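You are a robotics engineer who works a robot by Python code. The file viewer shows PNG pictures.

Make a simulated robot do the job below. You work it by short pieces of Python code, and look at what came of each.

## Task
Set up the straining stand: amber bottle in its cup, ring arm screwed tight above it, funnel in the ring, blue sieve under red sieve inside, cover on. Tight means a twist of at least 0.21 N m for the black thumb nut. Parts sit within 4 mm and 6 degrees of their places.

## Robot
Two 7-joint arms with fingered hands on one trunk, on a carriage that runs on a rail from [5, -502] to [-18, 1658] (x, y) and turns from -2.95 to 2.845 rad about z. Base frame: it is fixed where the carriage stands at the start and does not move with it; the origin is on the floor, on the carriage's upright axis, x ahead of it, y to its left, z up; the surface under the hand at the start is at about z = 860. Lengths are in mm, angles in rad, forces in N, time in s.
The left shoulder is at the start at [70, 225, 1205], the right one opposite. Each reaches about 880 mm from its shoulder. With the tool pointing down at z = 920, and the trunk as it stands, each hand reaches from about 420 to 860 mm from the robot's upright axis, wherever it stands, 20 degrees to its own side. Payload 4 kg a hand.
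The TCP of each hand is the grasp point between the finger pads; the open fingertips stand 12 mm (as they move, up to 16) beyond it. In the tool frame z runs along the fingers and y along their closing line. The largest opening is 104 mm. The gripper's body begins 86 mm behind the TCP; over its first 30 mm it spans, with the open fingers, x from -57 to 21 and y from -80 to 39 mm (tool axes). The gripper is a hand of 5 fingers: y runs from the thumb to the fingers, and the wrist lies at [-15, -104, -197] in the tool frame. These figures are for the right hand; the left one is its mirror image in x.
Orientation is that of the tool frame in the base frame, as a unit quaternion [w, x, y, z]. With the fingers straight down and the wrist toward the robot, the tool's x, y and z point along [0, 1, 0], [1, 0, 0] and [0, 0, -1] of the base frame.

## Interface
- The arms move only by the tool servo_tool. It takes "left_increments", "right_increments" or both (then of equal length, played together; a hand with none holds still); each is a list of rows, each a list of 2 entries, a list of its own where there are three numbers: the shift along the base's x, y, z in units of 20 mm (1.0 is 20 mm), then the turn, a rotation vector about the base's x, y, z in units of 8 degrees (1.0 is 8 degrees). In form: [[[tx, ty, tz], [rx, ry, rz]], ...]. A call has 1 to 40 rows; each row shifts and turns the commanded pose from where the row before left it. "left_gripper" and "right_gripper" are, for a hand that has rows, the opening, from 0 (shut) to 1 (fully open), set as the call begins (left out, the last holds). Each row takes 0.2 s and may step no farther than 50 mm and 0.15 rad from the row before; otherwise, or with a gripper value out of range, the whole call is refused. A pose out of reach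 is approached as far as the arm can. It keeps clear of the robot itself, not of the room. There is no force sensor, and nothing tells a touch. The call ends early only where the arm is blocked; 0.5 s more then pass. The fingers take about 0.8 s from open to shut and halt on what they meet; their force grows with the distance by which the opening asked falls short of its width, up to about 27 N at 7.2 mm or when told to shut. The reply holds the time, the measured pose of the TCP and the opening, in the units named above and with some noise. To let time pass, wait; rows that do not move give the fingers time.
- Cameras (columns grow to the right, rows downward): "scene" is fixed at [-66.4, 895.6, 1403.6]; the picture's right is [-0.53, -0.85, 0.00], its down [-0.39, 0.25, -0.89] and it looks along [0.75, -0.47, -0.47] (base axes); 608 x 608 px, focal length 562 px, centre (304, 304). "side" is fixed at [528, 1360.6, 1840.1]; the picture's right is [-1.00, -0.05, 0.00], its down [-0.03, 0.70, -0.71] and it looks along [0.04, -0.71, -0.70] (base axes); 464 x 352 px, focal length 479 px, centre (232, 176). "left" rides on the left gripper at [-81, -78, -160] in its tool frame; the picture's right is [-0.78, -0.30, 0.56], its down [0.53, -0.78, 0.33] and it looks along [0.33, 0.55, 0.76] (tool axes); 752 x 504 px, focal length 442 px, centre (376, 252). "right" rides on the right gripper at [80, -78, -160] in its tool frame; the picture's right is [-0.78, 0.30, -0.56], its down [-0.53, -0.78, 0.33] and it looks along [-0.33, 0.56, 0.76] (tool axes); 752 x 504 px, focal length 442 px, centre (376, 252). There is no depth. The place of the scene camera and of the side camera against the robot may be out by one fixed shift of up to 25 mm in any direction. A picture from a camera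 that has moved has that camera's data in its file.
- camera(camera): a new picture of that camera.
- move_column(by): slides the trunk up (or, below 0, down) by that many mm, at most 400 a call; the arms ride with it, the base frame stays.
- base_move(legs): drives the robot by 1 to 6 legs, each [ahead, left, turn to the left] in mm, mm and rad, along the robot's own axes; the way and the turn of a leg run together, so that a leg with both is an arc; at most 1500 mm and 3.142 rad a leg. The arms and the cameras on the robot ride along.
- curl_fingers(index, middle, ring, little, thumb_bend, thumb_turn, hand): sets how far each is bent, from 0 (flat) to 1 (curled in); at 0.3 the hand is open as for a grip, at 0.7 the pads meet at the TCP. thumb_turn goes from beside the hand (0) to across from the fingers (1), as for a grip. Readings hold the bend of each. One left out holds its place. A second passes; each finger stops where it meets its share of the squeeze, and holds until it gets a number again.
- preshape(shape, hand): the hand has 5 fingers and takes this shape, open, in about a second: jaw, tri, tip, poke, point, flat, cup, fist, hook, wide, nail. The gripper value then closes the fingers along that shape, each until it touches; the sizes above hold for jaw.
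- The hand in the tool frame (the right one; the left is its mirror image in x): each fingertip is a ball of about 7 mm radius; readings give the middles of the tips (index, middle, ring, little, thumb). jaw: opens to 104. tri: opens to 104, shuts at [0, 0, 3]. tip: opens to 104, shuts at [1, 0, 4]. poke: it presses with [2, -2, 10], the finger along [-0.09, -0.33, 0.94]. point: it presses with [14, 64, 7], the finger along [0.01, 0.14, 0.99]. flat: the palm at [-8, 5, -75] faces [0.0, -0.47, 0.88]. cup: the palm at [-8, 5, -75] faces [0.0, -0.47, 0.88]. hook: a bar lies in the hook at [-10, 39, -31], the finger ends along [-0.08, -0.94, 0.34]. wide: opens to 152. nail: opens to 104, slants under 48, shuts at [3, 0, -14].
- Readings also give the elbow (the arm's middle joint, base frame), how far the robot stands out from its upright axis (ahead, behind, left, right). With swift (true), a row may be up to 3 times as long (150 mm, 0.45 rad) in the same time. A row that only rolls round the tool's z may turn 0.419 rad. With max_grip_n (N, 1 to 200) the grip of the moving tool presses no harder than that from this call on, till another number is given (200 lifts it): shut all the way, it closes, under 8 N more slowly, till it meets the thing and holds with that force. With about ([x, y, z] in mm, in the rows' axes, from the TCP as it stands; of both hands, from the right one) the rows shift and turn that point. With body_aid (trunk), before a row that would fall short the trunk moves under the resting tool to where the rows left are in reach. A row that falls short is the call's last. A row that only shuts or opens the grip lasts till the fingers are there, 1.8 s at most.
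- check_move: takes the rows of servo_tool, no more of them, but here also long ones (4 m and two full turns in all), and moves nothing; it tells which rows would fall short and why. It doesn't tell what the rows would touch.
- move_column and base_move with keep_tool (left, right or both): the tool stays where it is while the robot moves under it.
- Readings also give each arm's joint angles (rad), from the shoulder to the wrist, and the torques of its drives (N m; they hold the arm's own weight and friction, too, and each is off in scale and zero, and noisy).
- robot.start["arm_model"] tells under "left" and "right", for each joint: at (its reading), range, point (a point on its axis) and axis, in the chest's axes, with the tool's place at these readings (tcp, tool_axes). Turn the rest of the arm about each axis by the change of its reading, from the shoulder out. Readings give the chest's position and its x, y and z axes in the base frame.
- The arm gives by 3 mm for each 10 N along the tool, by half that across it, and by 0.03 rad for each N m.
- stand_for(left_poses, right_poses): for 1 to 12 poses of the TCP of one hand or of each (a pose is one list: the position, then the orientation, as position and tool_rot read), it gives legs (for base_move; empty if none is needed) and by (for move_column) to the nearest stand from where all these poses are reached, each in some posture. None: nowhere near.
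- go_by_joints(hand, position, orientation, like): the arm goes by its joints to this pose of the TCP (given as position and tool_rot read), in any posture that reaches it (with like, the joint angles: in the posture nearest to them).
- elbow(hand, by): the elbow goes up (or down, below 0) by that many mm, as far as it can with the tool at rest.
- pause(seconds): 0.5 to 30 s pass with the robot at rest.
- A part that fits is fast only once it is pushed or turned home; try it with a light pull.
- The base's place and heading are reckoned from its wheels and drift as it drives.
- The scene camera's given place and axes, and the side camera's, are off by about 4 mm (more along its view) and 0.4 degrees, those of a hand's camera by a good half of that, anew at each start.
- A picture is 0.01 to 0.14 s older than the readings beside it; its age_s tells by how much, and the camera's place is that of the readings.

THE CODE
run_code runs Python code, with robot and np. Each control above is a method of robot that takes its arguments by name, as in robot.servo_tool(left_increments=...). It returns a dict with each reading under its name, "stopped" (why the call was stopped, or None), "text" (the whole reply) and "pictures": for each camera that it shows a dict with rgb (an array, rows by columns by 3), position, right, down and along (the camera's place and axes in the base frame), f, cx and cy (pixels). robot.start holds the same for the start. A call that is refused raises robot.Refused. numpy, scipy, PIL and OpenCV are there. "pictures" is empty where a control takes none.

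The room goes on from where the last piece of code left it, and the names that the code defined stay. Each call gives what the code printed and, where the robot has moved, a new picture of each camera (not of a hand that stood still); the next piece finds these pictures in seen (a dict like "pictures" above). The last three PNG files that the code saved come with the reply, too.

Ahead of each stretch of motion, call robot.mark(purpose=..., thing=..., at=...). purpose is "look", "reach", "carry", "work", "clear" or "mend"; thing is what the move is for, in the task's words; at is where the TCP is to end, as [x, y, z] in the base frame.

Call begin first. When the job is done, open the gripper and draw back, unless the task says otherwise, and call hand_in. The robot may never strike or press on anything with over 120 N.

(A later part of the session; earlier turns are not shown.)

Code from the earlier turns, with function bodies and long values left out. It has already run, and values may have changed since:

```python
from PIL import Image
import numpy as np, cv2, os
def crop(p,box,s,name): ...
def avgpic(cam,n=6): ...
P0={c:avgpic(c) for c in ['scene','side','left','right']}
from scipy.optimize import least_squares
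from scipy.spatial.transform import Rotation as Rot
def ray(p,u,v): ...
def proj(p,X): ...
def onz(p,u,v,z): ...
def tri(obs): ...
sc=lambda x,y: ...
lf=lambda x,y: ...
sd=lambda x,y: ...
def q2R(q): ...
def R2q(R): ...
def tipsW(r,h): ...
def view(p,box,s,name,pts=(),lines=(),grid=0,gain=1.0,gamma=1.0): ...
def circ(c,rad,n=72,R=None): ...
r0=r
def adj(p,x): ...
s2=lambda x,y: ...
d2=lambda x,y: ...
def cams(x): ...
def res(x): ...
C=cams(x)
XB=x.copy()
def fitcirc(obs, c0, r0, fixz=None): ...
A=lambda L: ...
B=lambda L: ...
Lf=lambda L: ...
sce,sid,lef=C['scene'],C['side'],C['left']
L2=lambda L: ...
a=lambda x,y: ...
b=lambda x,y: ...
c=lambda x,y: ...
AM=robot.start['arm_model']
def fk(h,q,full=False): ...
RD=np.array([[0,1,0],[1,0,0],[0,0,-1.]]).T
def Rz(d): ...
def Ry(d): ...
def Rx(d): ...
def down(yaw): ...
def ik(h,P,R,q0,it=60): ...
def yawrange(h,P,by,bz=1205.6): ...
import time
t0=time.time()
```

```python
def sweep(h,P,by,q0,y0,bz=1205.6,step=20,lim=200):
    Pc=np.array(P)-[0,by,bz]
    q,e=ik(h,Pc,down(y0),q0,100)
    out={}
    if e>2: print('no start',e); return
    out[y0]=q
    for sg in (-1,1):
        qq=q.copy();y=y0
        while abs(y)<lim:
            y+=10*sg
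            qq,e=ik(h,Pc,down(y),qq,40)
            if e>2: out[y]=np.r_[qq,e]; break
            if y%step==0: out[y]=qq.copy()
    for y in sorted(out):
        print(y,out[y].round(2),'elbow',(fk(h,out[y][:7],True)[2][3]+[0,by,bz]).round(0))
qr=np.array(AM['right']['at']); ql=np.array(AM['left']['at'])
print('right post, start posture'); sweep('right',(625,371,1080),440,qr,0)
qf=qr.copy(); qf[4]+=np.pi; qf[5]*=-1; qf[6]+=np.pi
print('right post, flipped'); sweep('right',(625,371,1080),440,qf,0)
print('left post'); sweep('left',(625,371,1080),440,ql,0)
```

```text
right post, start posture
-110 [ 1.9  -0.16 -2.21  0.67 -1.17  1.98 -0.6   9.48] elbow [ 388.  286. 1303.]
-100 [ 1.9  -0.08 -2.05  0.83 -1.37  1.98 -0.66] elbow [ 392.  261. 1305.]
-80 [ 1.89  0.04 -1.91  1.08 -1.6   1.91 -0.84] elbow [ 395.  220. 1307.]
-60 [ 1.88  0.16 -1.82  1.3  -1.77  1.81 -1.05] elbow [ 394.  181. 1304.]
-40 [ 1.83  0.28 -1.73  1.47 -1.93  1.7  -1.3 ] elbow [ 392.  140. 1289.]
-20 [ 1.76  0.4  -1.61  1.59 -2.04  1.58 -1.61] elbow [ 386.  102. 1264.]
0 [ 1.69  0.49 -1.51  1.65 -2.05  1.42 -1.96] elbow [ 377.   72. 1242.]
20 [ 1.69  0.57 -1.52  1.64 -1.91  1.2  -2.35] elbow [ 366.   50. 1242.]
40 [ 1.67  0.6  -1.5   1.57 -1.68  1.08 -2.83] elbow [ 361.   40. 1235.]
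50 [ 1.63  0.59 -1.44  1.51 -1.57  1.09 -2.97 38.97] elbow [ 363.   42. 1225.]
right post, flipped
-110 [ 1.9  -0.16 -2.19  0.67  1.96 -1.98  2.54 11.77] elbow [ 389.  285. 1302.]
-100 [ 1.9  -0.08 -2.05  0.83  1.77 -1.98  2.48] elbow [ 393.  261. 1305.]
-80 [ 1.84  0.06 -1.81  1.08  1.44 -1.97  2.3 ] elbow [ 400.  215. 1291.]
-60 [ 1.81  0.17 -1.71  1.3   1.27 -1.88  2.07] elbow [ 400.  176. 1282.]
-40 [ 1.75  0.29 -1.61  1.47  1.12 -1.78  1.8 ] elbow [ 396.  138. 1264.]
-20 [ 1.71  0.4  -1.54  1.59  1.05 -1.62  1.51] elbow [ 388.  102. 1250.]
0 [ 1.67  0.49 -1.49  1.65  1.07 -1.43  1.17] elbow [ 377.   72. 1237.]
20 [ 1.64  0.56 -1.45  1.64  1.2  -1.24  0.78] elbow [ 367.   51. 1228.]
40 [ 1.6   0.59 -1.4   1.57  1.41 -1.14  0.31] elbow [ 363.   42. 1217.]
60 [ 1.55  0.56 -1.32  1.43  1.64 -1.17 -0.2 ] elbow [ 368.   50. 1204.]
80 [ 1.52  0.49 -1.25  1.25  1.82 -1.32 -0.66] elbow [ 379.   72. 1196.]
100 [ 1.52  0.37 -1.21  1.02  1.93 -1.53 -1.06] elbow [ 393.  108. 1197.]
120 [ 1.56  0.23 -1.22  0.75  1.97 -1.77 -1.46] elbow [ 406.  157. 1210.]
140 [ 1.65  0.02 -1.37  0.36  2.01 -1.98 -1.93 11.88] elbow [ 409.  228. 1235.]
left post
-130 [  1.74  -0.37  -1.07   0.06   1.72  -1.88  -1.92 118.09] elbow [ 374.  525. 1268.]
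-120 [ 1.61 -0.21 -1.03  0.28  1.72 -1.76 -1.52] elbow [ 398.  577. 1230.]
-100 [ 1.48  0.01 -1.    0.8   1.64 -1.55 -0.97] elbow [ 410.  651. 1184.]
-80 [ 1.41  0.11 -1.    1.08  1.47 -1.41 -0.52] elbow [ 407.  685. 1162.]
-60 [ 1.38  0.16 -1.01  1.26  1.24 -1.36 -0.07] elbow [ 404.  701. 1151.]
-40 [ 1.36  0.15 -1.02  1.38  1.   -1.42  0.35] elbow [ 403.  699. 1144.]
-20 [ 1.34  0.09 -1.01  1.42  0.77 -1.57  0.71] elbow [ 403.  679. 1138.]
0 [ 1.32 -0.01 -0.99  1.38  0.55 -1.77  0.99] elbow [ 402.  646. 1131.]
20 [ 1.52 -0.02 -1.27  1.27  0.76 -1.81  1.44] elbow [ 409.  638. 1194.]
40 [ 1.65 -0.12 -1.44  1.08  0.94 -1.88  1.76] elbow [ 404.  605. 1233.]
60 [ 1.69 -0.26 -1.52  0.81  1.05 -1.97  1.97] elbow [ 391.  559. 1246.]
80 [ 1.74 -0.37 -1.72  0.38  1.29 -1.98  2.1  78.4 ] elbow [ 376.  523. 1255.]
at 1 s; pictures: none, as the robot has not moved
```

```python
from scipy.spatial.transform import Slerp
LAST=[r0]; LOG=[]
def keep(r):
    LAST[0]=r; LOG.append({k:v for k,v in r.items() if k not in('pictures','text')}); return r
def pose(h,r=None):
    r=r or LAST[0]; return np.array(r[h+'_position'],float),q2R(r[h+'_tool_rot'])
def show(r=None,hands=('left','right')):
    r=r or LAST[0]
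    print('t',r['clock'],'stopped',r['stopped'])
    for h in hands:
        P,R=pose(h,r); D=R@RD.T; yaw=np.degrees(np.arctan2(D[1,0],D[0,0]))
        print(h,P,'yaw %.2f'%yaw,'zaxis',R[:,2].round(4),'w',r[h+'_grip_width'],r[h+'_shape'],'q',r[h+'_joint angles'],'tau',r[h+'_joint torques'])
def dense(P0,R0,wps,v,blend):
    Ps=[np.array(P0,float)]+[np.array(w['p'],float) for w in wps]; Rs=[R0]
    for w in wps: Rs.append(w.get('R',Rs[-1]))
    n=len(wps); L=[np.linalg.norm(Ps[i+1]-Ps[i]) for i in range(n)]
    sl=Slerp(np.arange(n+1),Rot.from_matrix(np.array(Rs)))
    lin=lambda u:(lambda i:Ps[i]+(Ps[i+1]-Ps[i])*(u-i))(min(int(u),n-1))
    U=np.linspace(0,n,200*n+1); X=np.array([lin(u) for u in U])
    for i in range(1,n):
        b=wps[i-1].get('b',blend)
        if b<=0 or L[i-1]<1e-6 or L[i]<1e-6: continue
        fa=min(b/L[i-1],0.5 if i>1 else 0.9); fb=min(b/L[i],0.5 if i<n-1 else 0.9)
        A_,B_=lin(i-fa),lin(i+fb)
        for j,u in enumerate(U):
            if i-fa<=u<=i+fb:
                t=0.5*(u-(i-fa))/fa if u<=i else 0.5+0.5*(u-i)/fb
                X[j]=(1-t)**2*A_+2*t*(1-t)*Ps[i]+t*t*B_
    V=np.array([wps[min(int(u),n-1)].get('v',v) for u in U],float)
    return X,sl(U),V
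def plan(P0,R0,wps,v=36,w=0.12,blend=50,acc=10.,vend=2.):
    X,RR,V=dense(P0,R0,wps,v,blend)
    dp=np.linalg.norm(np.diff(X,axis=0),axis=1); dr=(RR[1:]*RR[:-1].inv()).magnitude()
    ds=np.maximum(np.maximum(dp,dr*300),1e-9)
    vm=np.minimum(V[:-1]*ds/np.maximum(dp,1e-9),w*ds/np.maximum(dr,1e-12)); vm=np.minimum(vm,125)
    vv=np.r_[vend,np.minimum(vm[1:],vm[:-1]),vend]
    for i in range(1,len(vv)): vv[i]=min(vv[i],np.sqrt(vv[i-1]**2+2*acc*ds[i-1]))
    for i in range(len(vv)-2,-1,-1): vv[i]=min(vv[i],np.sqrt(vv[i+1]**2+2*acc*ds[i]))
    T=np.r_[0,np.cumsum(ds/((vv[1:]+vv[:-1])/2))]; N=max(1,int(np.ceil(T[-1])))
    ts=np.linspace(0,T[-1],N+1)
    Xs=np.stack([np.interp(ts,T,X[:,k]) for k in range(3)],1); Rs=Slerp(T,RR)(np.clip(ts,0,T[-1]))
    rows=[[((Xs[i+1]-Xs[i])/20).tolist(),((Rs[i+1]*Rs[i].inv()).as_rotvec()/np.radians(8)).tolist()] for i in range(N)]
    return rows
Z=[[0,0,0],[0,0,0]]
def rowsfor(h,wps,**k):
    P,R=pose(h); return plan(P,R,wps,**k)
def play(left=None,right=None,**k):
    n=max(len(left or []),len(right or [])); a={}
    if left is not None: a['left_increments']=left+[Z]*(n-len(left))
    if right is not None: a['right_increments']=right+[Z]*(n-len(right))
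    assert n<=40,n
    return keep(robot.servo_tool(**a,**k))
def chk(left=None,right=None):
    n=max(len(left or []),len(right or [])); a={}
    if left is not None: a['left_increments']=left+[Z]*(n-len(left))
    if right is not None: a['right_increments']=right+[Z]*(n-len(right))
    r=robot.check_move(**a); print(n,'rows:',r['text'][:600]); return r
robot.mark(purpose='reach',thing='amber bottle',at=[330,848,1169])
r=keep(robot.base_move(legs=[[-4,400,0]],keep_tool='right'))
print(r['text'])
```

```text
clock: 9.5
left_position: [328.0, 853.4, 1168.3]
left_tool_rot: [0.001, 0.705, 0.709, 0.0]
left_grip_width: 103.4
left_shape: jaw
left_bend: [0.3, 0.3, 0.3, 0.3, 0.3, 0.97]
left_fingertips: [[-5.7, 57.7, 3.2], [11.5, 58.2, 3.6], [27.9, 60.3, 0.1], [43.2, 56.7, -19.7], [0.5, -59.8, 1.9]]
left_joint angles: [1.168, 2.107, -0.742, 2.224, 1.866, -1.183, 0.272]
left_joint torques: [0.2, 5.04, 5.65, -2.93, -0.22, 0.99, 0.0]
left_elbow: [-78.0, 926.6, 1281.1]
right_position: [521.8, 15.4, 1111.5]
right_tool_rot: [0.0, 0.705, 0.709, 0.0]
right_grip_width: 103.5
right_shape: jaw
right_bend: [0.3, 0.3, 0.3, 0.3, 0.3, 0.97]
right_fingertips: [[7.2, 58.6, 3.5], [-11.4, 59.6, 3.8], [-27.9, 59.5, 0.1], [-42.3, 57.7, -19.0], [-0.6, -58.4, 1.2]]
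right_joint angles: [1.609, 1.381, -1.292, 1.934, -1.791, 1.316, -2.576]
right_joint torques: [9.05, -1.3, 7.08, -0.17, -0.23, -0.78, 0.25]
right_elbow: [148.3, -148.1, 1213.2]
trunk travel left (down, up): [-700.0, 240.0]
robot x, y, heading: [-4.9, 403.3, 0.004]
stands out: [601.0, 228.0, 1475.0, 1127.0]
chest position: [-3.9, 402.9, 1205.4]
chest axes: [[1.0, 0.0045, 0.0], [-0.0045, 1.0, 0.0002], [0.0, -0.0002, 1.0]]
at 9 s; pictures: scene, right, left, side
```

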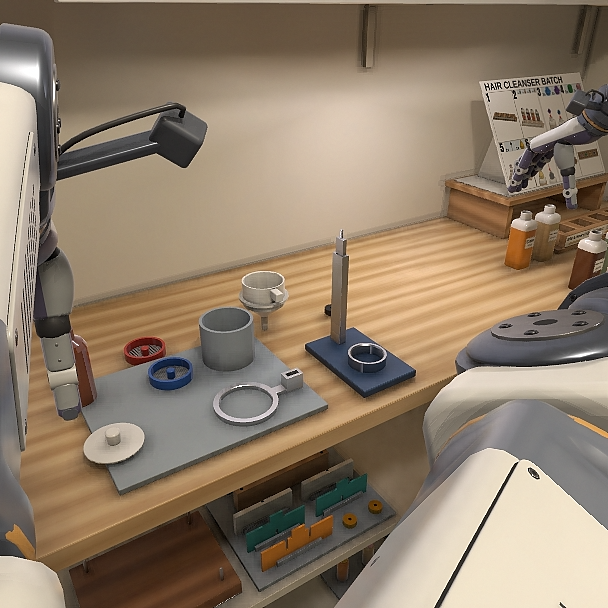

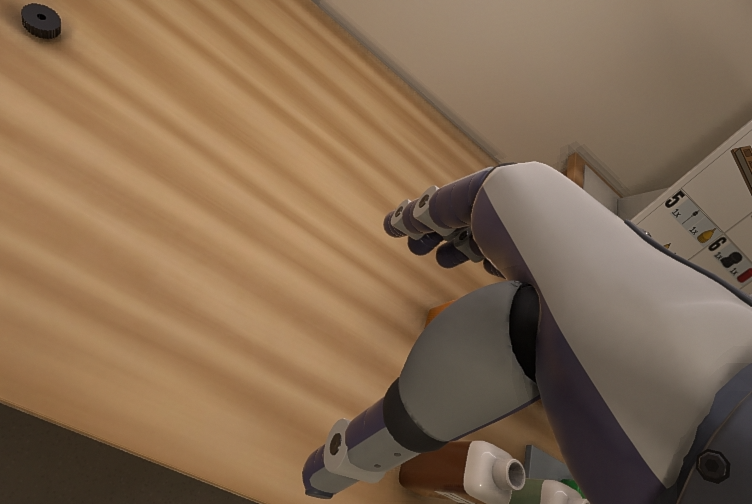

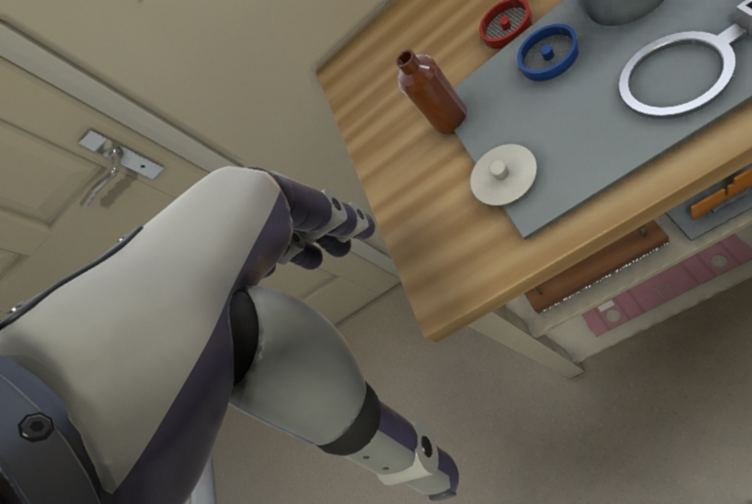

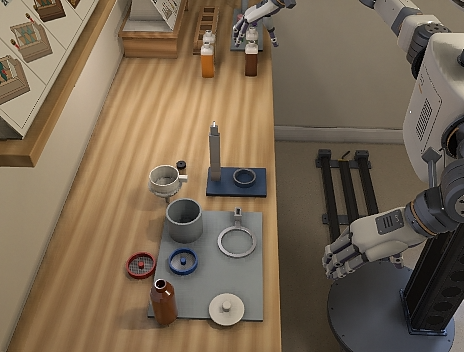

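```python
def box3(c,dims,yaw):
    R=Rz(yaw); h=np.array(dims)/2; L=[]
    cs=[(-1,-1),(1,-1),(1,1),(-1,1),(-1,-1)]
    for sz in (-1,1): L.append([np.array(c)+R@(h*[a,b,sz]) for a,b in cs])
    for a,b in cs[:4]: L.append([np.array(c)+R@(h*[a,b,-1]),np.array(c)+R@(h*[a,b,1])])
    return L
MOD={'bottle':[((705.7,797.8,991.8),11.9),((706,797.8,869),25.8)],'red':[((786,668.5,875.9),35.6),((786,668.5,874.5),7)],
'blue':[((683.4,658.6,886),35.6),((683.4,658.6,886),30.9),((683.6,658.5,883.5),7)],'cover':[((570.7,781.5,876.3),40.3),((570.6,781.5,893.7),9.8)],
'ring':[((555,589.2,877),49.6),((555,589.2,877),40)],'nut':[((734.4,308.8,875),14.1)],'funnel':[((753.3,448.5,963.8),39.4),((753.1,448.1,932.5),46.4)],
'cup':[((543.4,369.1,893.7),32.7),((543.4,369.1,893.7),27.6)],'pot':[((689.6,553.1,943.4),44.8)]}
def modlines(keys=None): return [circ(c,r_) for k in (keys or MOD) for c,r_ in MOD[k]]
# mount corrections in camera axes
def camaxes(p): return np.array([p['right'],p['down'],p['along']]).T
MNT={'left':np.r_[camaxes(P0['left']).T@XB[15:18],camaxes(P0['left']).T@XB[18:21]],'right':np.r_[camaxes(P0['right']).T@XB[21:24],camaxes(P0['right']).T@XB[24:27]]}
def hc(h,p,m=None):
    m=MNT[h] if m is None else m; A_=camaxes(p); return adj(p,np.r_[A_@m[:3],A_@m[3:]])
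P1={k:seen[k] for k in seen}; r1=r
print(P1['scene']['position'],P1['side']['position'])
view(hc('left',P1['left']),(380,0,752,220),4,'a.png',lines=modlines())
view(hc('right',P1['right']),(0,0,100,70),10,'b.png',lines=modlines(['nut']),gamma=0.6)
view(hc('left',P1['left']),(220,150,480,504),3.5,'c.png',pts=tipsW(r,'left'),gamma=0.7)
```

```text
[ -66.4  895.6 1403.6] [ 528.  1360.6 1840.1]
at 9 s; pictures: a.png, b.png, c.png
```

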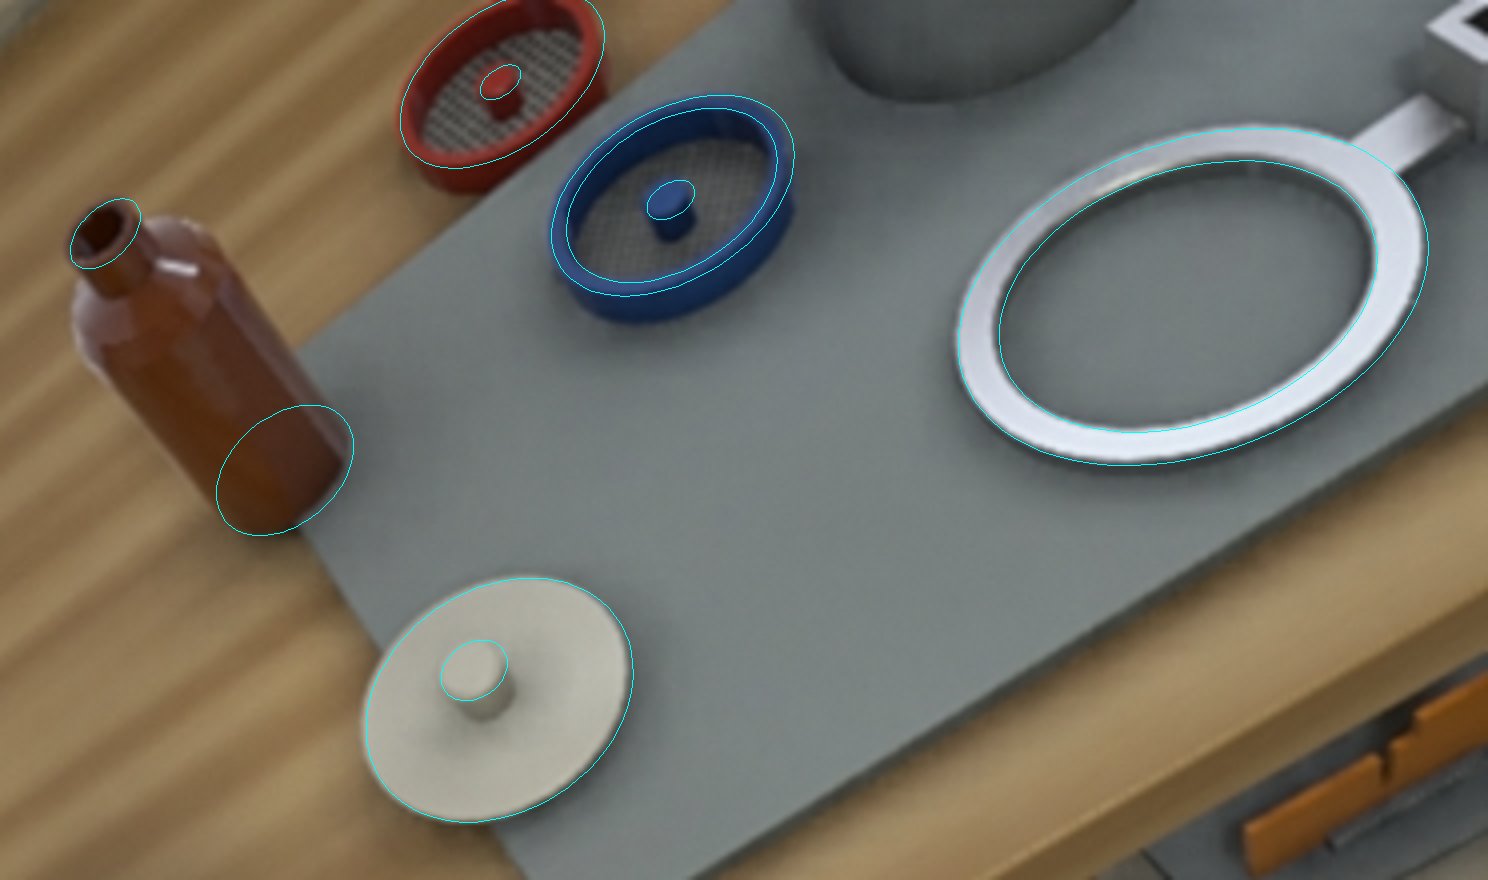

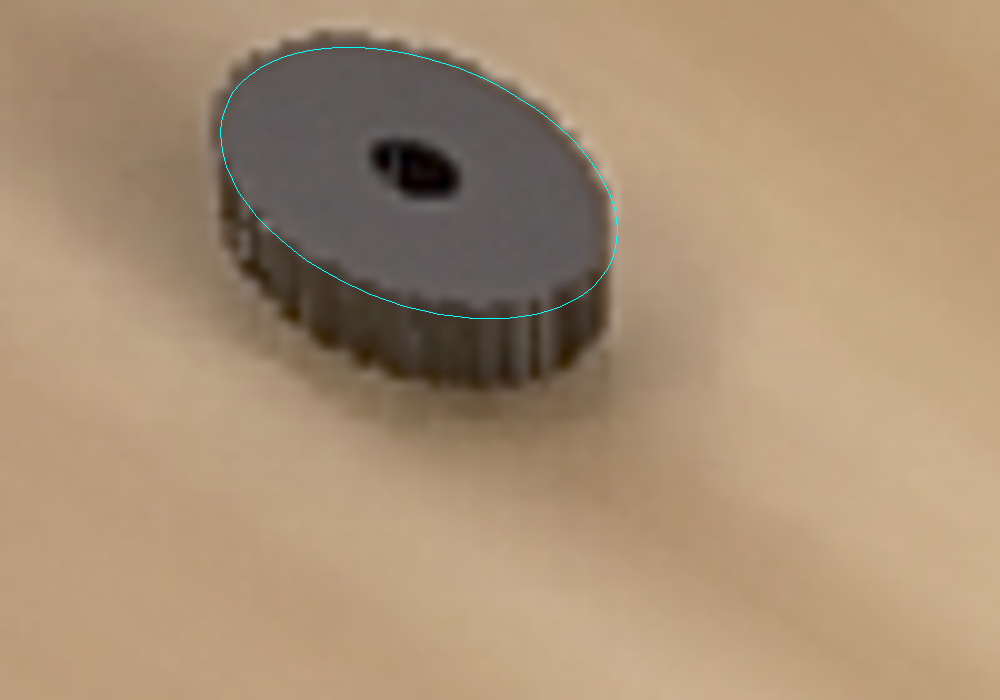

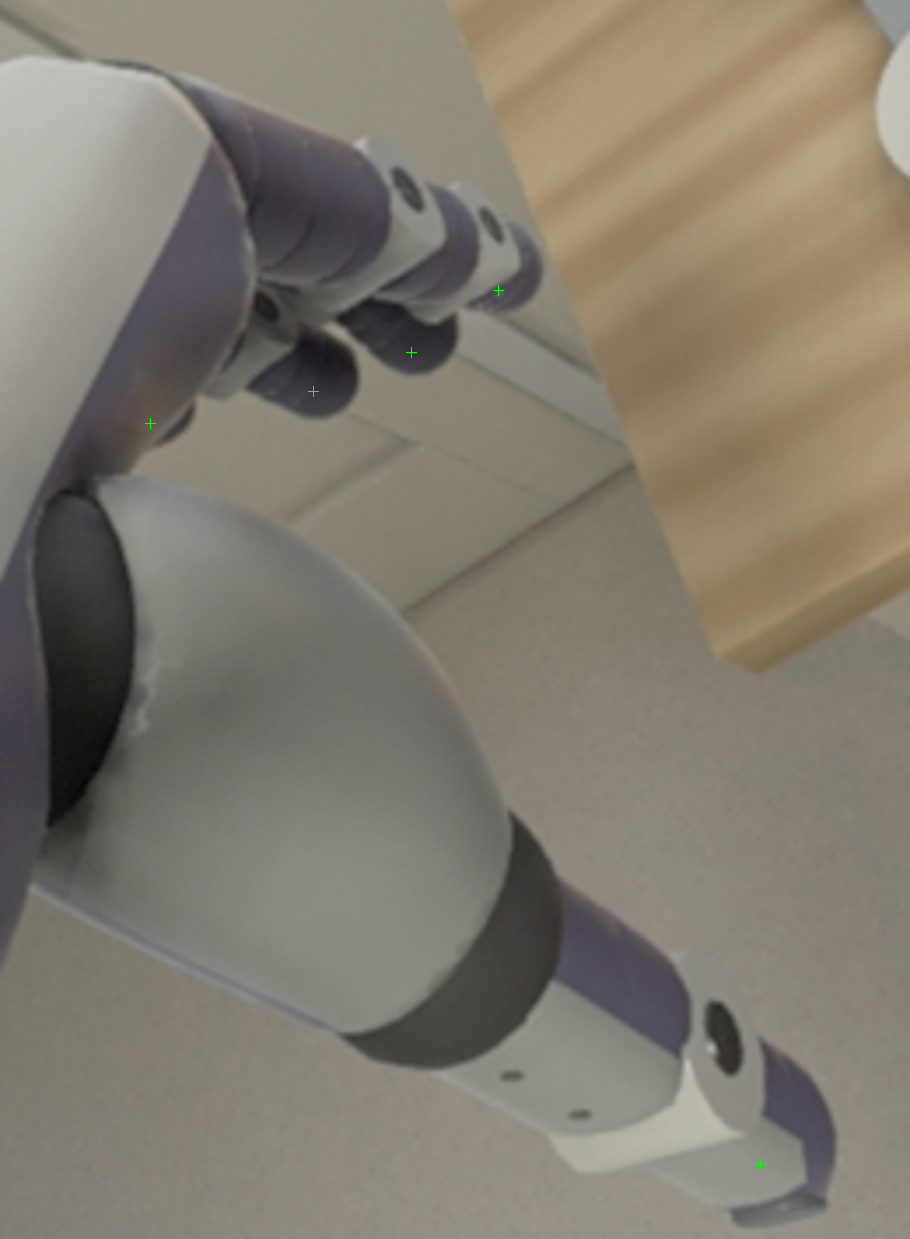

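```python
def ballring(p,X,rad):
    d=np.array(X)-np.array(p['position']); d/=np.linalg.norm(d); u=np.cross(d,[0,0,1.]);u/=np.linalg.norm(u); v=np.cross(d,u)
    return circ(X,rad,36,np.array([u,v,d]).T)
for h in ('left','right'):
    P,R=pose(h,r1); p=P1[h]
    print(h,R.T@(np.array(p['position'])-P),(R.T@camaxes(p)).T.round(4), MNT[h])
p=P1['left']; view(p,(270,180,400,290),9,'a.png',lines=[ballring(p,X,7) for X in tipsW(r1,'left')],gamma=0.6)
p=P1['right']; view(p,(352,180,482,290),9,'b.png',lines=[ballring(p,X,7) for X in tipsW(r1,'right')],gamma=0.6)
p=P1['left']; view(p,(370,400,480,504),6,'c1.png',lines=[ballring(p,X,7) for X in tipsW(r1,'left')],gamma=0.6)
p=P1['right']; view(p,(272,400,382,504),6,'c2.png',lines=[ballring(p,X,7) for X in tipsW(r1,'right')],gamma=0.6)
def hcat(names,out):
    ims=[Image.open(n).convert('RGB') for n in names]; W=sum(i.width for i in ims);H=max(i.height for i in ims)
    o=Image.new('RGB',(W,H));x=0
    for i in ims: o.paste(i,(x,0));x+=i.width
    for n in names: os.remove(n)
    o.save(out)
hcat(['c1.png','c2.png'],'c.png')
```

```text
left [ -81.591  -76.837 -159.393] [[-0.775 -0.297  0.557]
 [ 0.536 -0.776  0.331]
 [ 0.334  0.555  0.761]] [-1.203  0.16  -1.869  0.002 -0.    -0.001]
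right [  80.237  -77.047 -159.8  ] [[-0.777  0.295 -0.556]
 [-0.534 -0.777  0.334]
 [-0.334  0.556  0.761]] [-0.993  0.578 -0.457 -0.    -0.002 -0.001]
at 9 s; pictures: a.png, b.png, c.png
```

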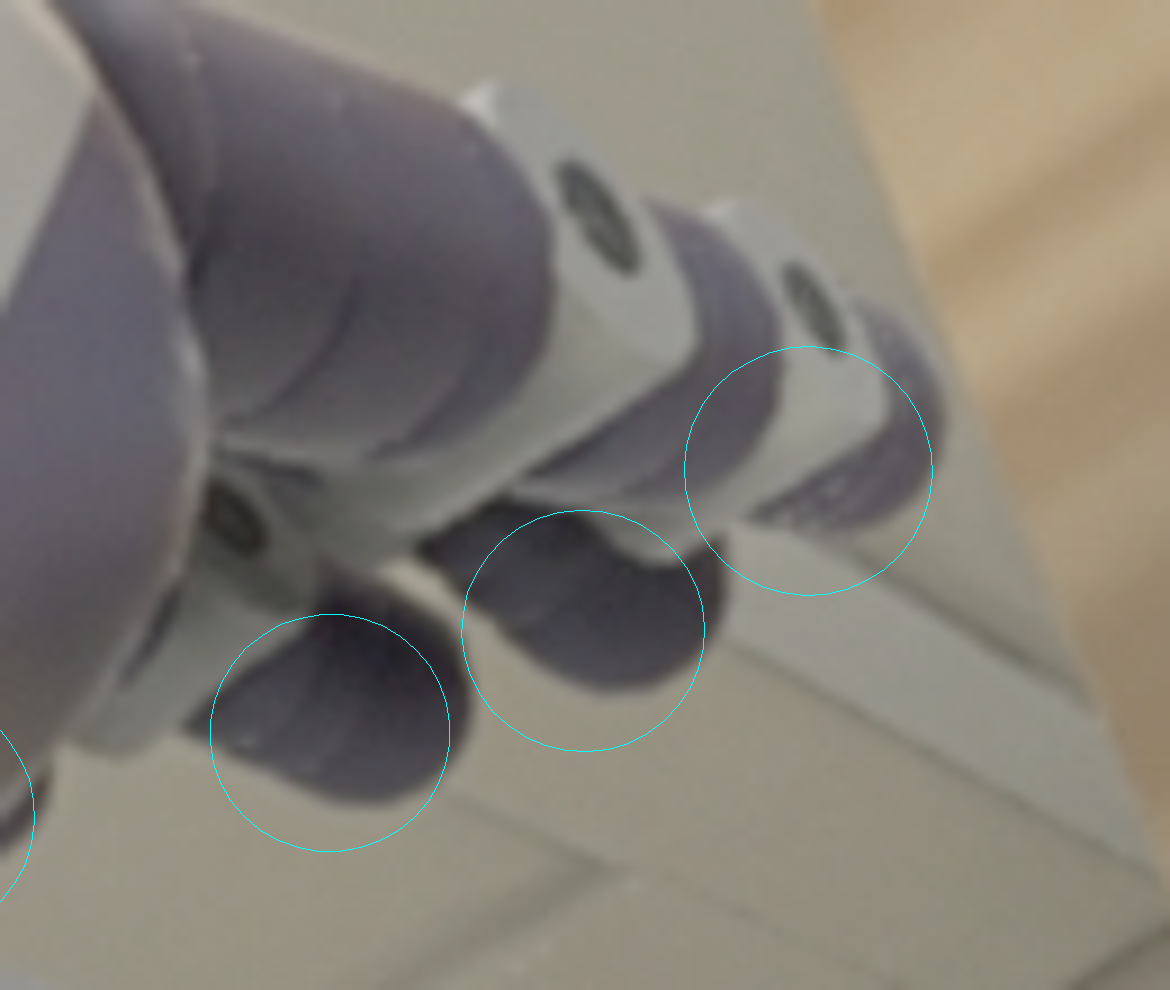

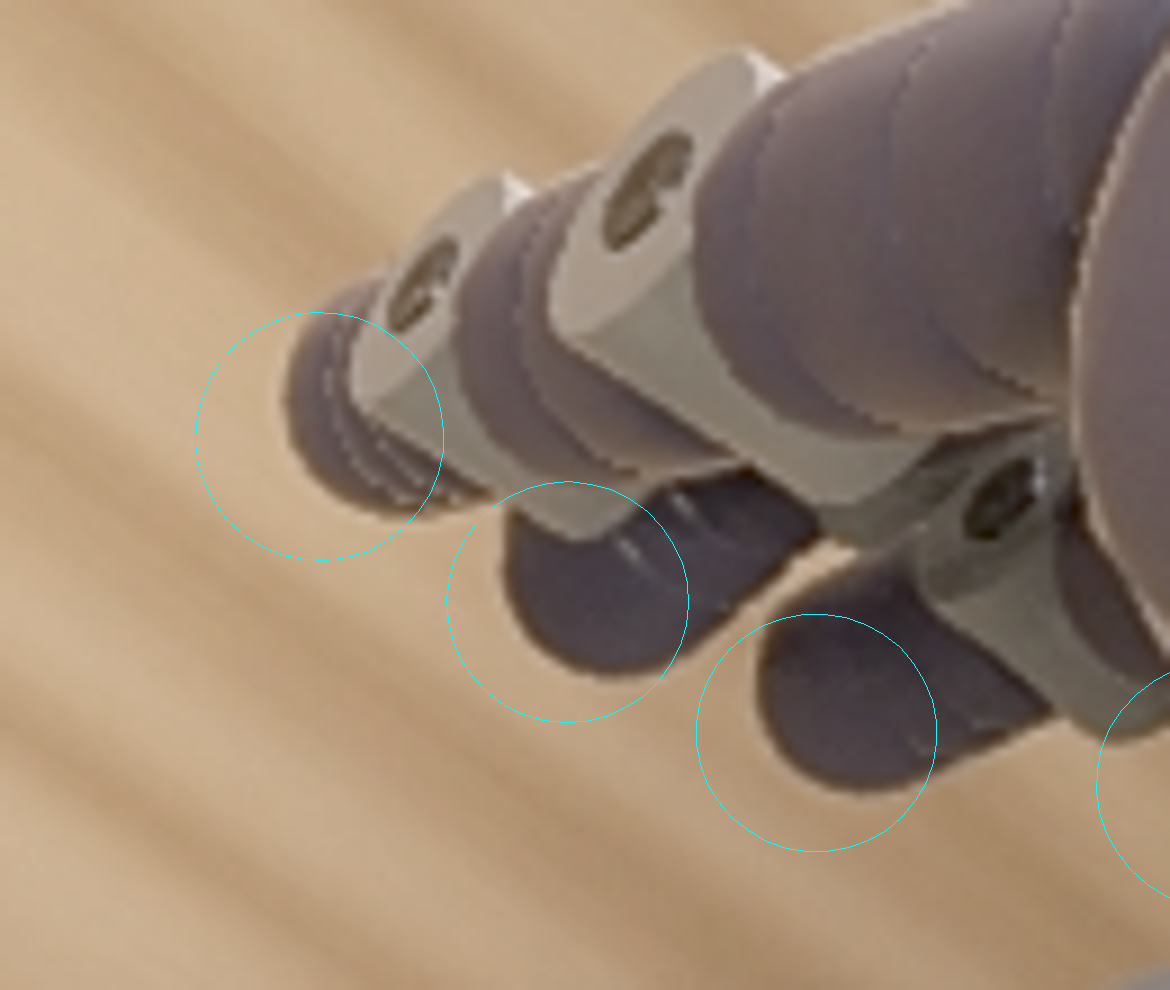

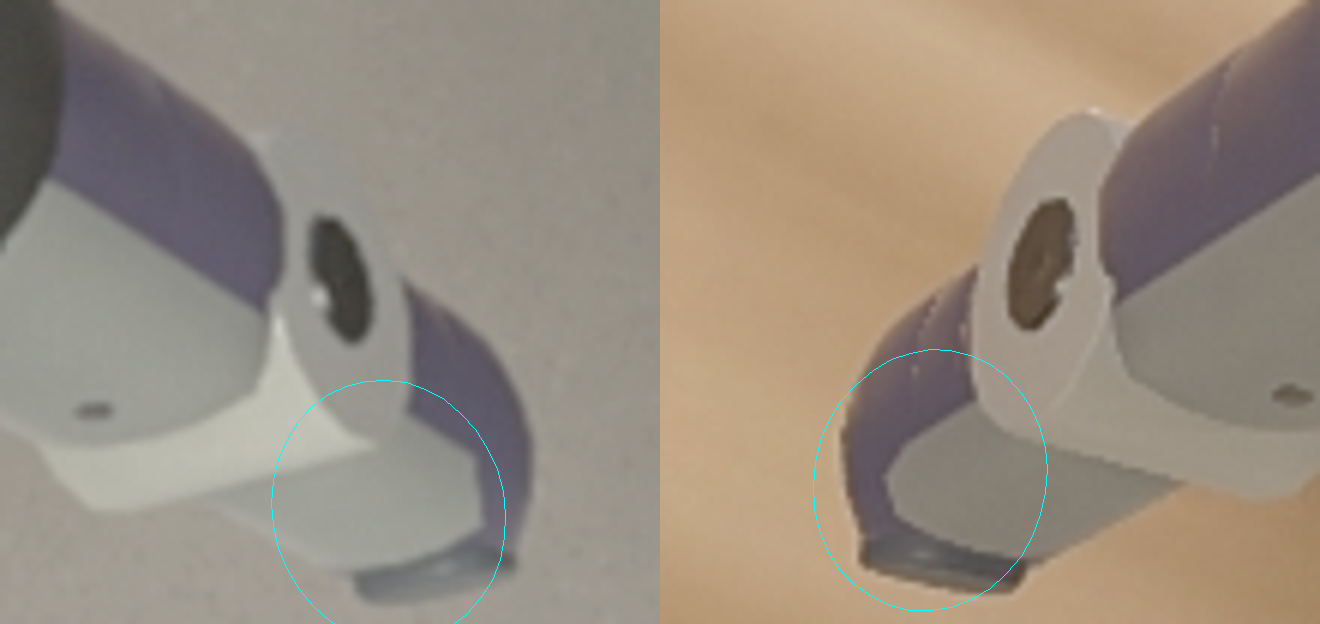

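```python
view(C['scene'],(40,315,110,415),10,'a.png',lines=[circ((705.8,797.8,z),rr) for z,rr in [(869,26),(960,26),(977,12),(992,12)]],gamma=0.8)
# shelf above the bench
print(tri([(C['scene'],57,2),(C['side'],36,150)]))
print([onz(C['side'],36,150,z).round(0) for z in (1300,1400,1500)])
robot.mark(purpose='reach',thing='amber bottle',at=[705.8,797.8,950])
r=keep(robot.preshape(shape='tri',hand='left')); print(r['left_fingertips'],r['left_bend'],r['left_grip_width'])
rows=rowsfor('left',[dict(p=[690,800,1090],R=down(20)),dict(p=[705.8,797.8,1015],R=down(20))],blend=90)
chk(left=rows)
```

```text
(array([ 868.086,  735.579, 1368.677]), [[-25.3, 31.3], [6.3, -33.6]])
[array([ 897.,  741., 1300.]), array([ 828.,  853., 1400.]), array([ 760.,  964., 1500.])]
[[-9.0, 57.9, 3.2], [9.4, 58.9, 3.7], [26.4, -7.7, -51.5], [37.0, -9.3, -55.6], [0.5, -59.8, 1.9]] [0.31, 0.3, 0.92, 0.92, 0.3, 0.97] 101.8
16 rows: every row is in reach
left fingertips at the last pose, as now bent (base frame): [[764.0, 809.0, 1013.0], [759.0, 826.0, 1012.0], [691.0, 819.0, 1067.0], [684.0, 829.0, 1072.0], [651.0, 777.0, 1014.0]]
at 10 s; pictures: scene, side, a.png
```

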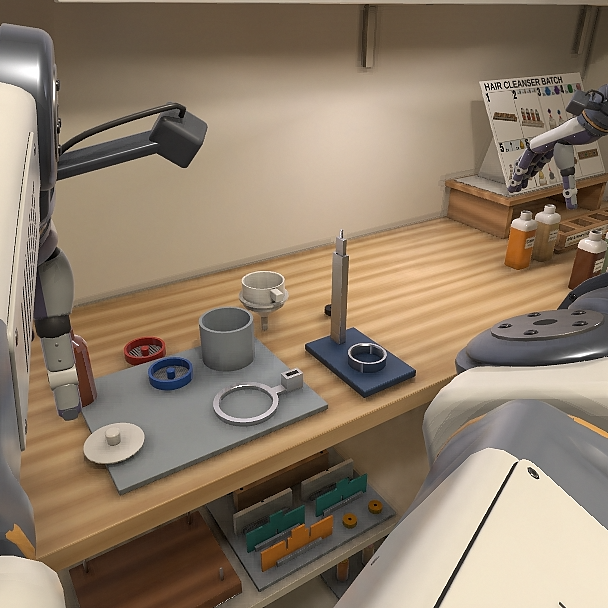

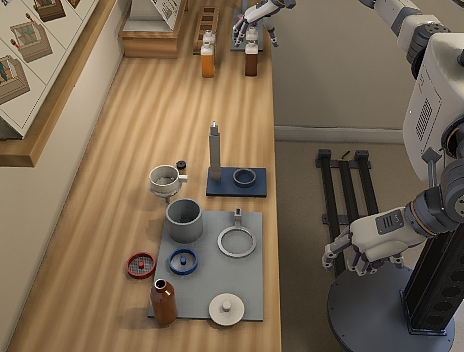

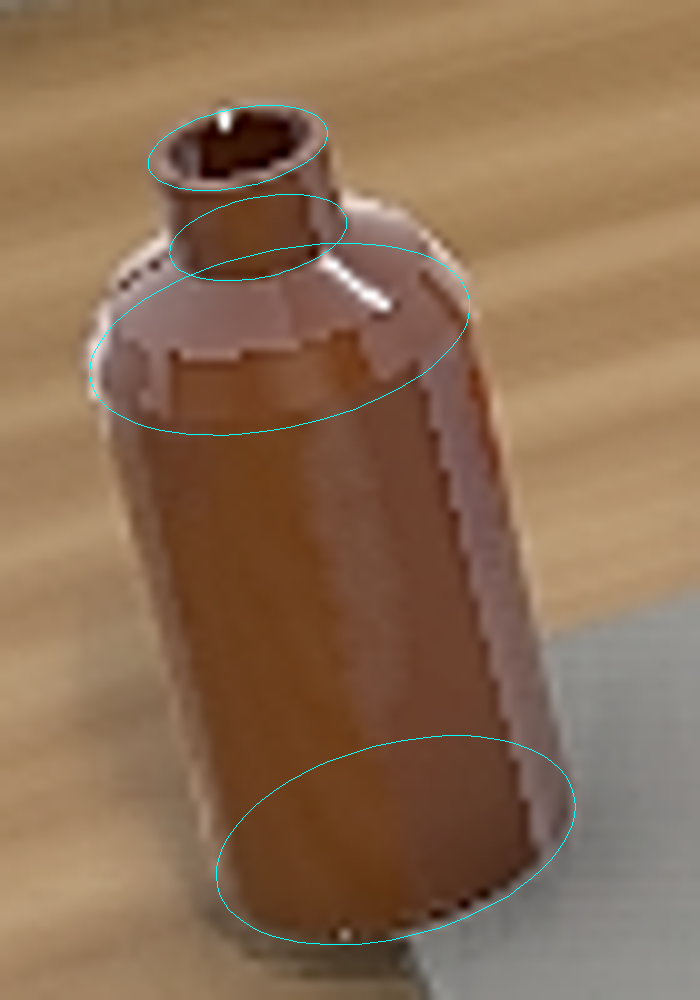

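```python
r=play(left=rows,left_gripper=0.85); show(r,['left']); print(r['left_fingertips'])
PICS=[('left',P1['left'],'drive'),('right',P1['right'],'drive')]
p=robot.camera(camera='left')['pictures']['left']; PICS.append(('left',p,'prebottle'))
view(hc('left',p),(200,60,752,504),2.5,'a.png',lines=modlines(),pts=tipsW(r,'left'),gamma=0.8)
```

```text
t 14.1 stopped None
left [ 707.3  798.1 1016.9] yaw 20.11 zaxis [-0.003  0.002 -1.   ] w 88.0 tri q [1.147, 0.728, -0.754, 1.255, 0.702, -1.412, 0.607] tau [17.32, 3.61, 5.33, 3.75, -0.57, 0.92, 0.07]
[[-8.3, 52.3, 3.5], [8.7, 51.7, 4.0], [25.5, -6.9, -55.2], [36.5, -9.5, -61.6], [-0.1, -52.3, 2.9]]
at 14 s; pictures: scene, left, side, a.png
```

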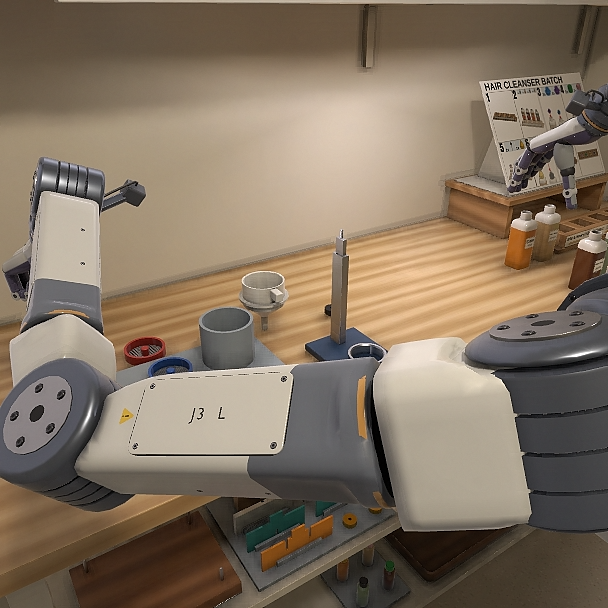

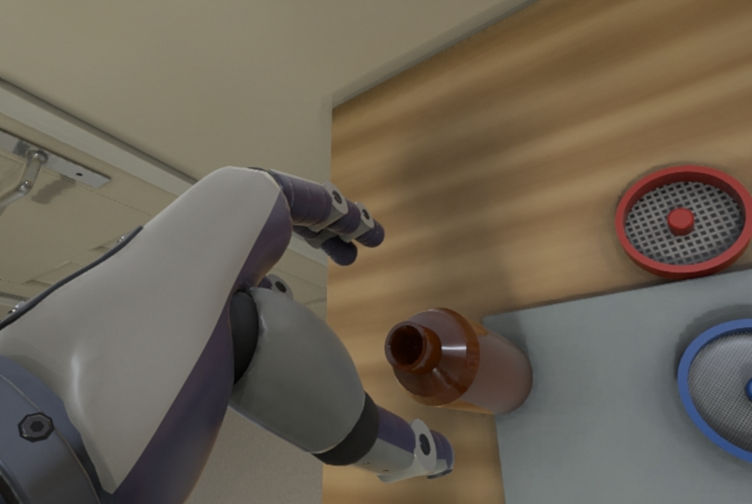

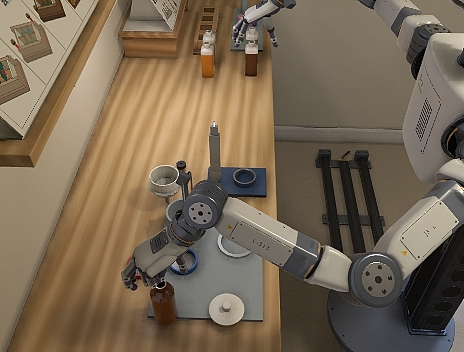

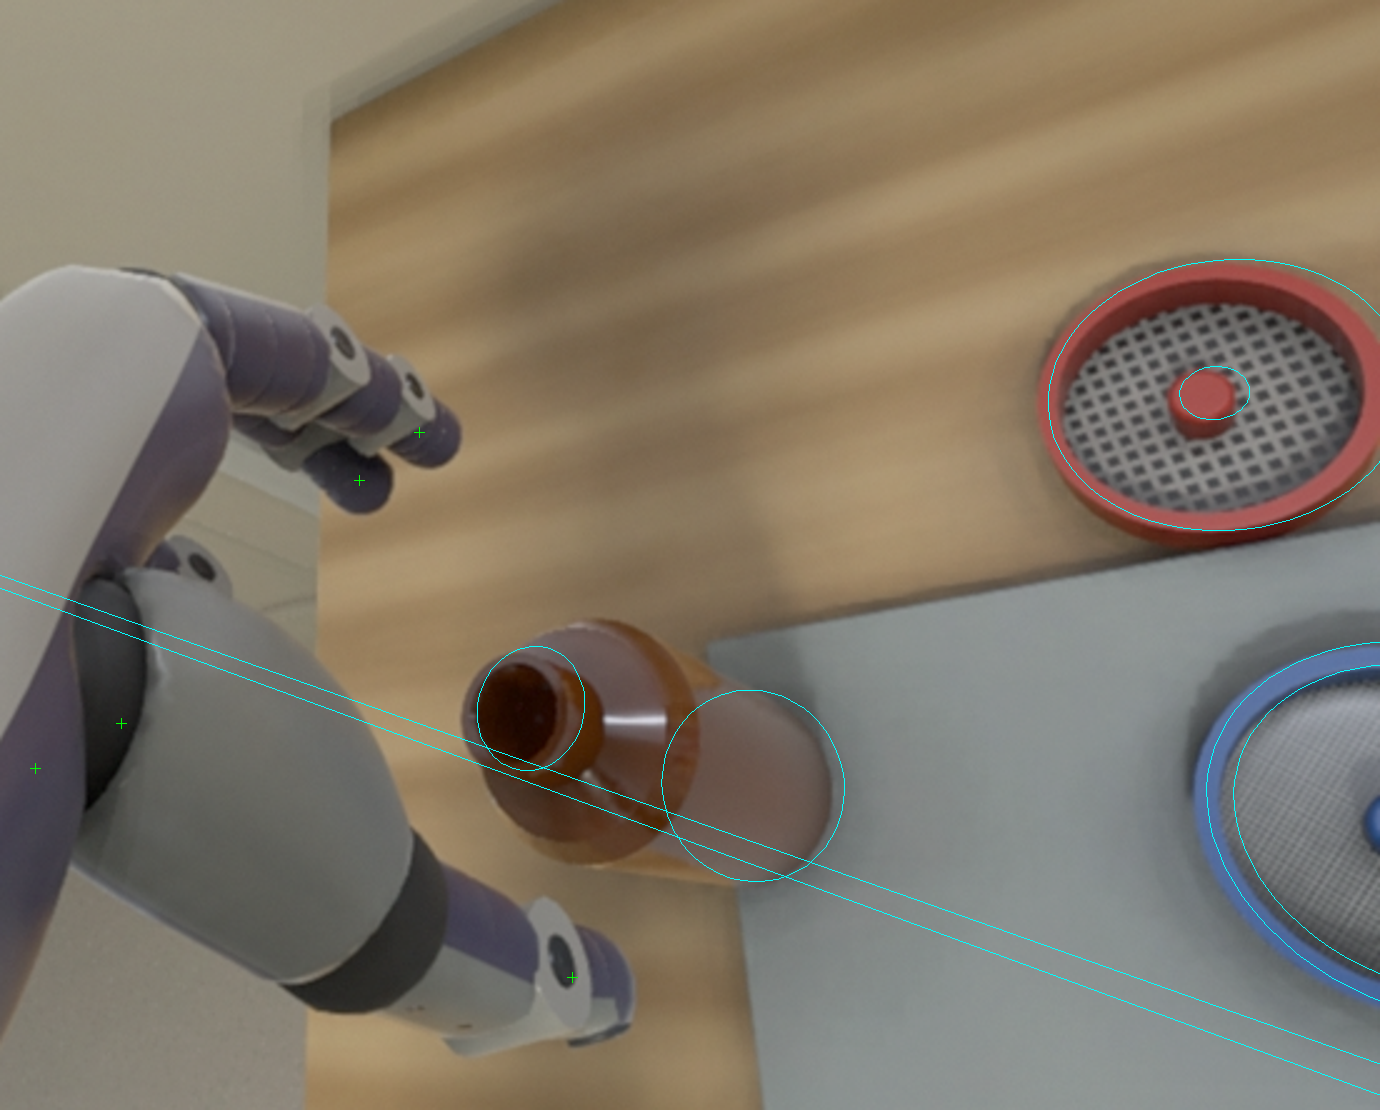

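```python
from scipy.ndimage import map_coordinates, gaussian_filter
def snap(h,tag=None):
    r=keep(robot.camera(camera=h)); p=dict(r['pictures'][h]); p['r']={k:v for k,v in r.items() if k not in('pictures','text')}
    if tag: PICS.append((h,p,tag))
    return p
def edges(p,curve,sr=4,minmag=6,sig=0.7,sign=None):
    # curve: Nx3 world polyline; returns edge points near it (uv), with strength
    img=gaussian_filter(p['rgb'].astype(float),(sig,sig,0)); uv=proj(p,curve); out=[]
    H,W=img.shape[:2]; ts=np.arange(-sr,sr+.01,0.2)
    for i in range(len(uv)-1):
        m=(uv[i]+uv[i+1])/2; t=uv[i+1]-uv[i]; t/=np.linalg.norm(t)+1e-9; n=np.array([t[1],-t[0]])
        if not(sr+2<m[0]<W-sr-2 and sr+2<m[1]<H-sr-2): continue
        Q=m+ts[:,None]*n
        prof=np.mean([np.stack([map_coordinates(img[...,c],[(Q+t*o)[:,1]-.5,(Q+t*o)[:,0]-.5],order=1) for c in range(3)],1) for o in(-1,0,1)],0)
        g=np.gradient(gaussian_filter(prof,(2,0)),0.2,axis=0); mag=np.linalg.norm(g,axis=1)
        if sign: mag=mag*(np.sign(g.sum(1))==sign)
        j=mag.argmax()
        if mag[j]>minmag and 0<j<len(ts)-1: out.append(Q[j])
    return np.array(out)
def cres(p,c,rad,uvs,R=None):
    # signed pixel-like distance of uvs from a circle, through its plane
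    R=np.eye(3) if R is None else R
    o=np.array(p['position']); uvs=np.asarray(uvs,float)
    D=np.array(p['along'])+np.outer((uvs[:,0]-p['cx'])/p['f'],p['right'])+np.outer((uvs[:,1]-p['cy'])/p['f'],p['down'])
    n=R[:,2]; s=((np.array(c)-o)@n)/(D@n); Y=(o+D*s[:,None]-c)@R
    th=np.arctan2(Y[:,1],Y[:,0]); E=np.stack([np.cos(th),np.sin(th),0*th],1); T=np.stack([-np.sin(th),np.cos(th),0*th],1)
    A_=proj(p,c+rad*E@R.T); B_=proj(p,c+rad*(E+0.01*T)@R.T); t=B_-A_; t/=np.linalg.norm(t,axis=1)[:,None]; e=uvs-A_
    return t[:,0]*e[:,1]-t[:,1]*e[:,0]
def fitxy(p,c,rad,sr=(7,3,2),arc=None,freer=False,minmag=6,ret=False):
    x=np.array([c[0],c[1],rad],float)
    for s_ in sr:
        cv=circ([x[0],x[1],c[2]],x[2],72)
        if arc: 
            t=np.radians(np.arange(arc[0],arc[1]+1,5)); cv=np.array([x[0],x[1],c[2]])+x[2]*np.stack([np.cos(t),np.sin(t),0*t],1)
        E=edges(p,cv,s_,minmag)
        s=least_squares(lambda y:np.r_[cres(p,np.array([y[0],y[1],c[2]]),y[2],E),(y[2]-rad)*(0.01 if freer else 30)],x,loss='soft_l1',f_scale=0.4); x=s.x
    return (x,E) if ret else (x.round(2),len(E),np.median(np.abs(s.fun)).round(2))
p=snap('left'); show(None,['left']); print(p['position'],PICS[-1][1]['position'])
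q=hc('left',p)
M=lambda L:[(200+x/2.5,60+y/2.5) for x,y in L]
print('mouth',onz(q,*M([(516,712)])[0],991.8),'red knob',onz(q,*M([(1203,397)])[0],874.5))
print('raw cam: mouth',onz(p,*M([(516,712)])[0],991.8),'red knob',onz(p,*M([(1203,397)])[0],874.5))
view(q,(370,290,550,430),7,'a.png',lines=[circ((704.5,800.5,z),rr) for z,rr in [(869,26),(960,26),(977,12),(992,12)]],gamma=0.7)
print(tri([(hc('left',P1['left']),380+103/4,233/4),(q,*M([(516,712)])[0])]))
print(tri([(hc('left',P1['left']),380+501/4,82/4),(q,*M([(1203,397)])[0])]))
```

```text
Traceback (most recent call last):
  File "code16", line 39, in <module>
    p=snap('left'); show(None,['left']); print(p['position'],PICS[-1][1]['position'])
                    ~~~~^^^^^^^^^^^^^^^
  File "code11", line 10, in show
    print('t',r['clock'],'stopped',r['stopped'])
              ~^^^^^^^^^
KeyError: 'clock'
at 14 s; pictures: none, as the robot has not moved
```

```python
LOG.pop(); LAST[0]=r
def snap(h,tag=None):
    r=robot.camera(camera=h); p=dict(r['pictures'][h])
    if tag: PICS.append((h,p,tag))
    return p
p=snap('left'); print(p['position'],p['age_s'],PICS[-1][1]['position'],seen['left']['position'],seen['left']['age_s'])
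P,R=pose('left'); print(R.T@(np.array(p['position'])-P),(R.T@camaxes(p)).T.round(4))
q=hc('left',p)
M=lambda L:[(200+x/2.5,60+y/2.5) for x,y in L]
print('mouth',onz(q,*M([(516,712)])[0],991.8),'red knob',onz(q,*M([(1203,397)])[0],874.5))
print('raw cam: mouth',onz(p,*M([(516,712)])[0],991.8),'red knob',onz(p,*M([(1203,397)])[0],874.5))
view(q,(370,290,550,430),7,'a.png',lines=[circ((704.5,800.5,z),rr) for z,rr in [(869,26),(960,26),(977,12),(992,12)]],gamma=0.7)
print(tri([(hc('left',P1['left']),380+103/4,233/4),(q,*M([(516,712)])[0])]))
print(tri([(hc('left',P1['left']),380+501/4,82/4),(q,*M([(1203,397)])[0])]))
r=keep(robot.pause(seconds=0.5)); show(r,['left']); print(r['left_fingertips'])
p=snap('left'); print(p['position'],p['age_s']); q=hc('left',p)
view(q,(200,60,752,504),2.5,'b.png',lines=modlines(['bottle','red','blue']),pts=tipsW(r,'left'),gamma=0.8)
```

```text
[ 660.4  693.8 1176.2] 0.027 [ 660.4  693.8 1176.2] [ 660.4  693.8 1176.2] 0.027
[ -81.294  -80.266 -159.384] [[-0.776 -0.297  0.556]
 [ 0.535 -0.777  0.332]
 [ 0.334  0.555  0.762]]
mouth [705.196 800.841 991.8  ] red knob [785.649 670.867 874.5  ]
raw cam: mouth [705.131 799.541 991.8  ] red knob [784.899 670.987 874.5  ]
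(array([704.243, 798.641, 994.153]), [[-0.7, 0.0], [1.6, 0.5]])
(array([785.018, 669.751, 875.441]), [[-0.9, 0.5], [2.5, -0.2]])
t 14.6 stopped None
left [ 707.4  797.8 1016.7] yaw 20.11 zaxis [-0.002  0.001 -1.   ] w 88.0 tri q [1.147, 0.728, -0.754, 1.255, 0.702, -1.412, 0.609] tau [17.86, 3.71, 5.51, 3.57, -0.46, 0.8, -0.01]
[[-8.3, 52.3, 3.5], [8.7, 51.7, 4.0], [25.5, -6.9, -55.2], [36.5, -9.5, -61.6], [-0.1, -52.3, 2.9]]
[ 660.4  693.6 1175.9] 0.039
at 15 s; pictures: scene, side, a.png, b.png
```

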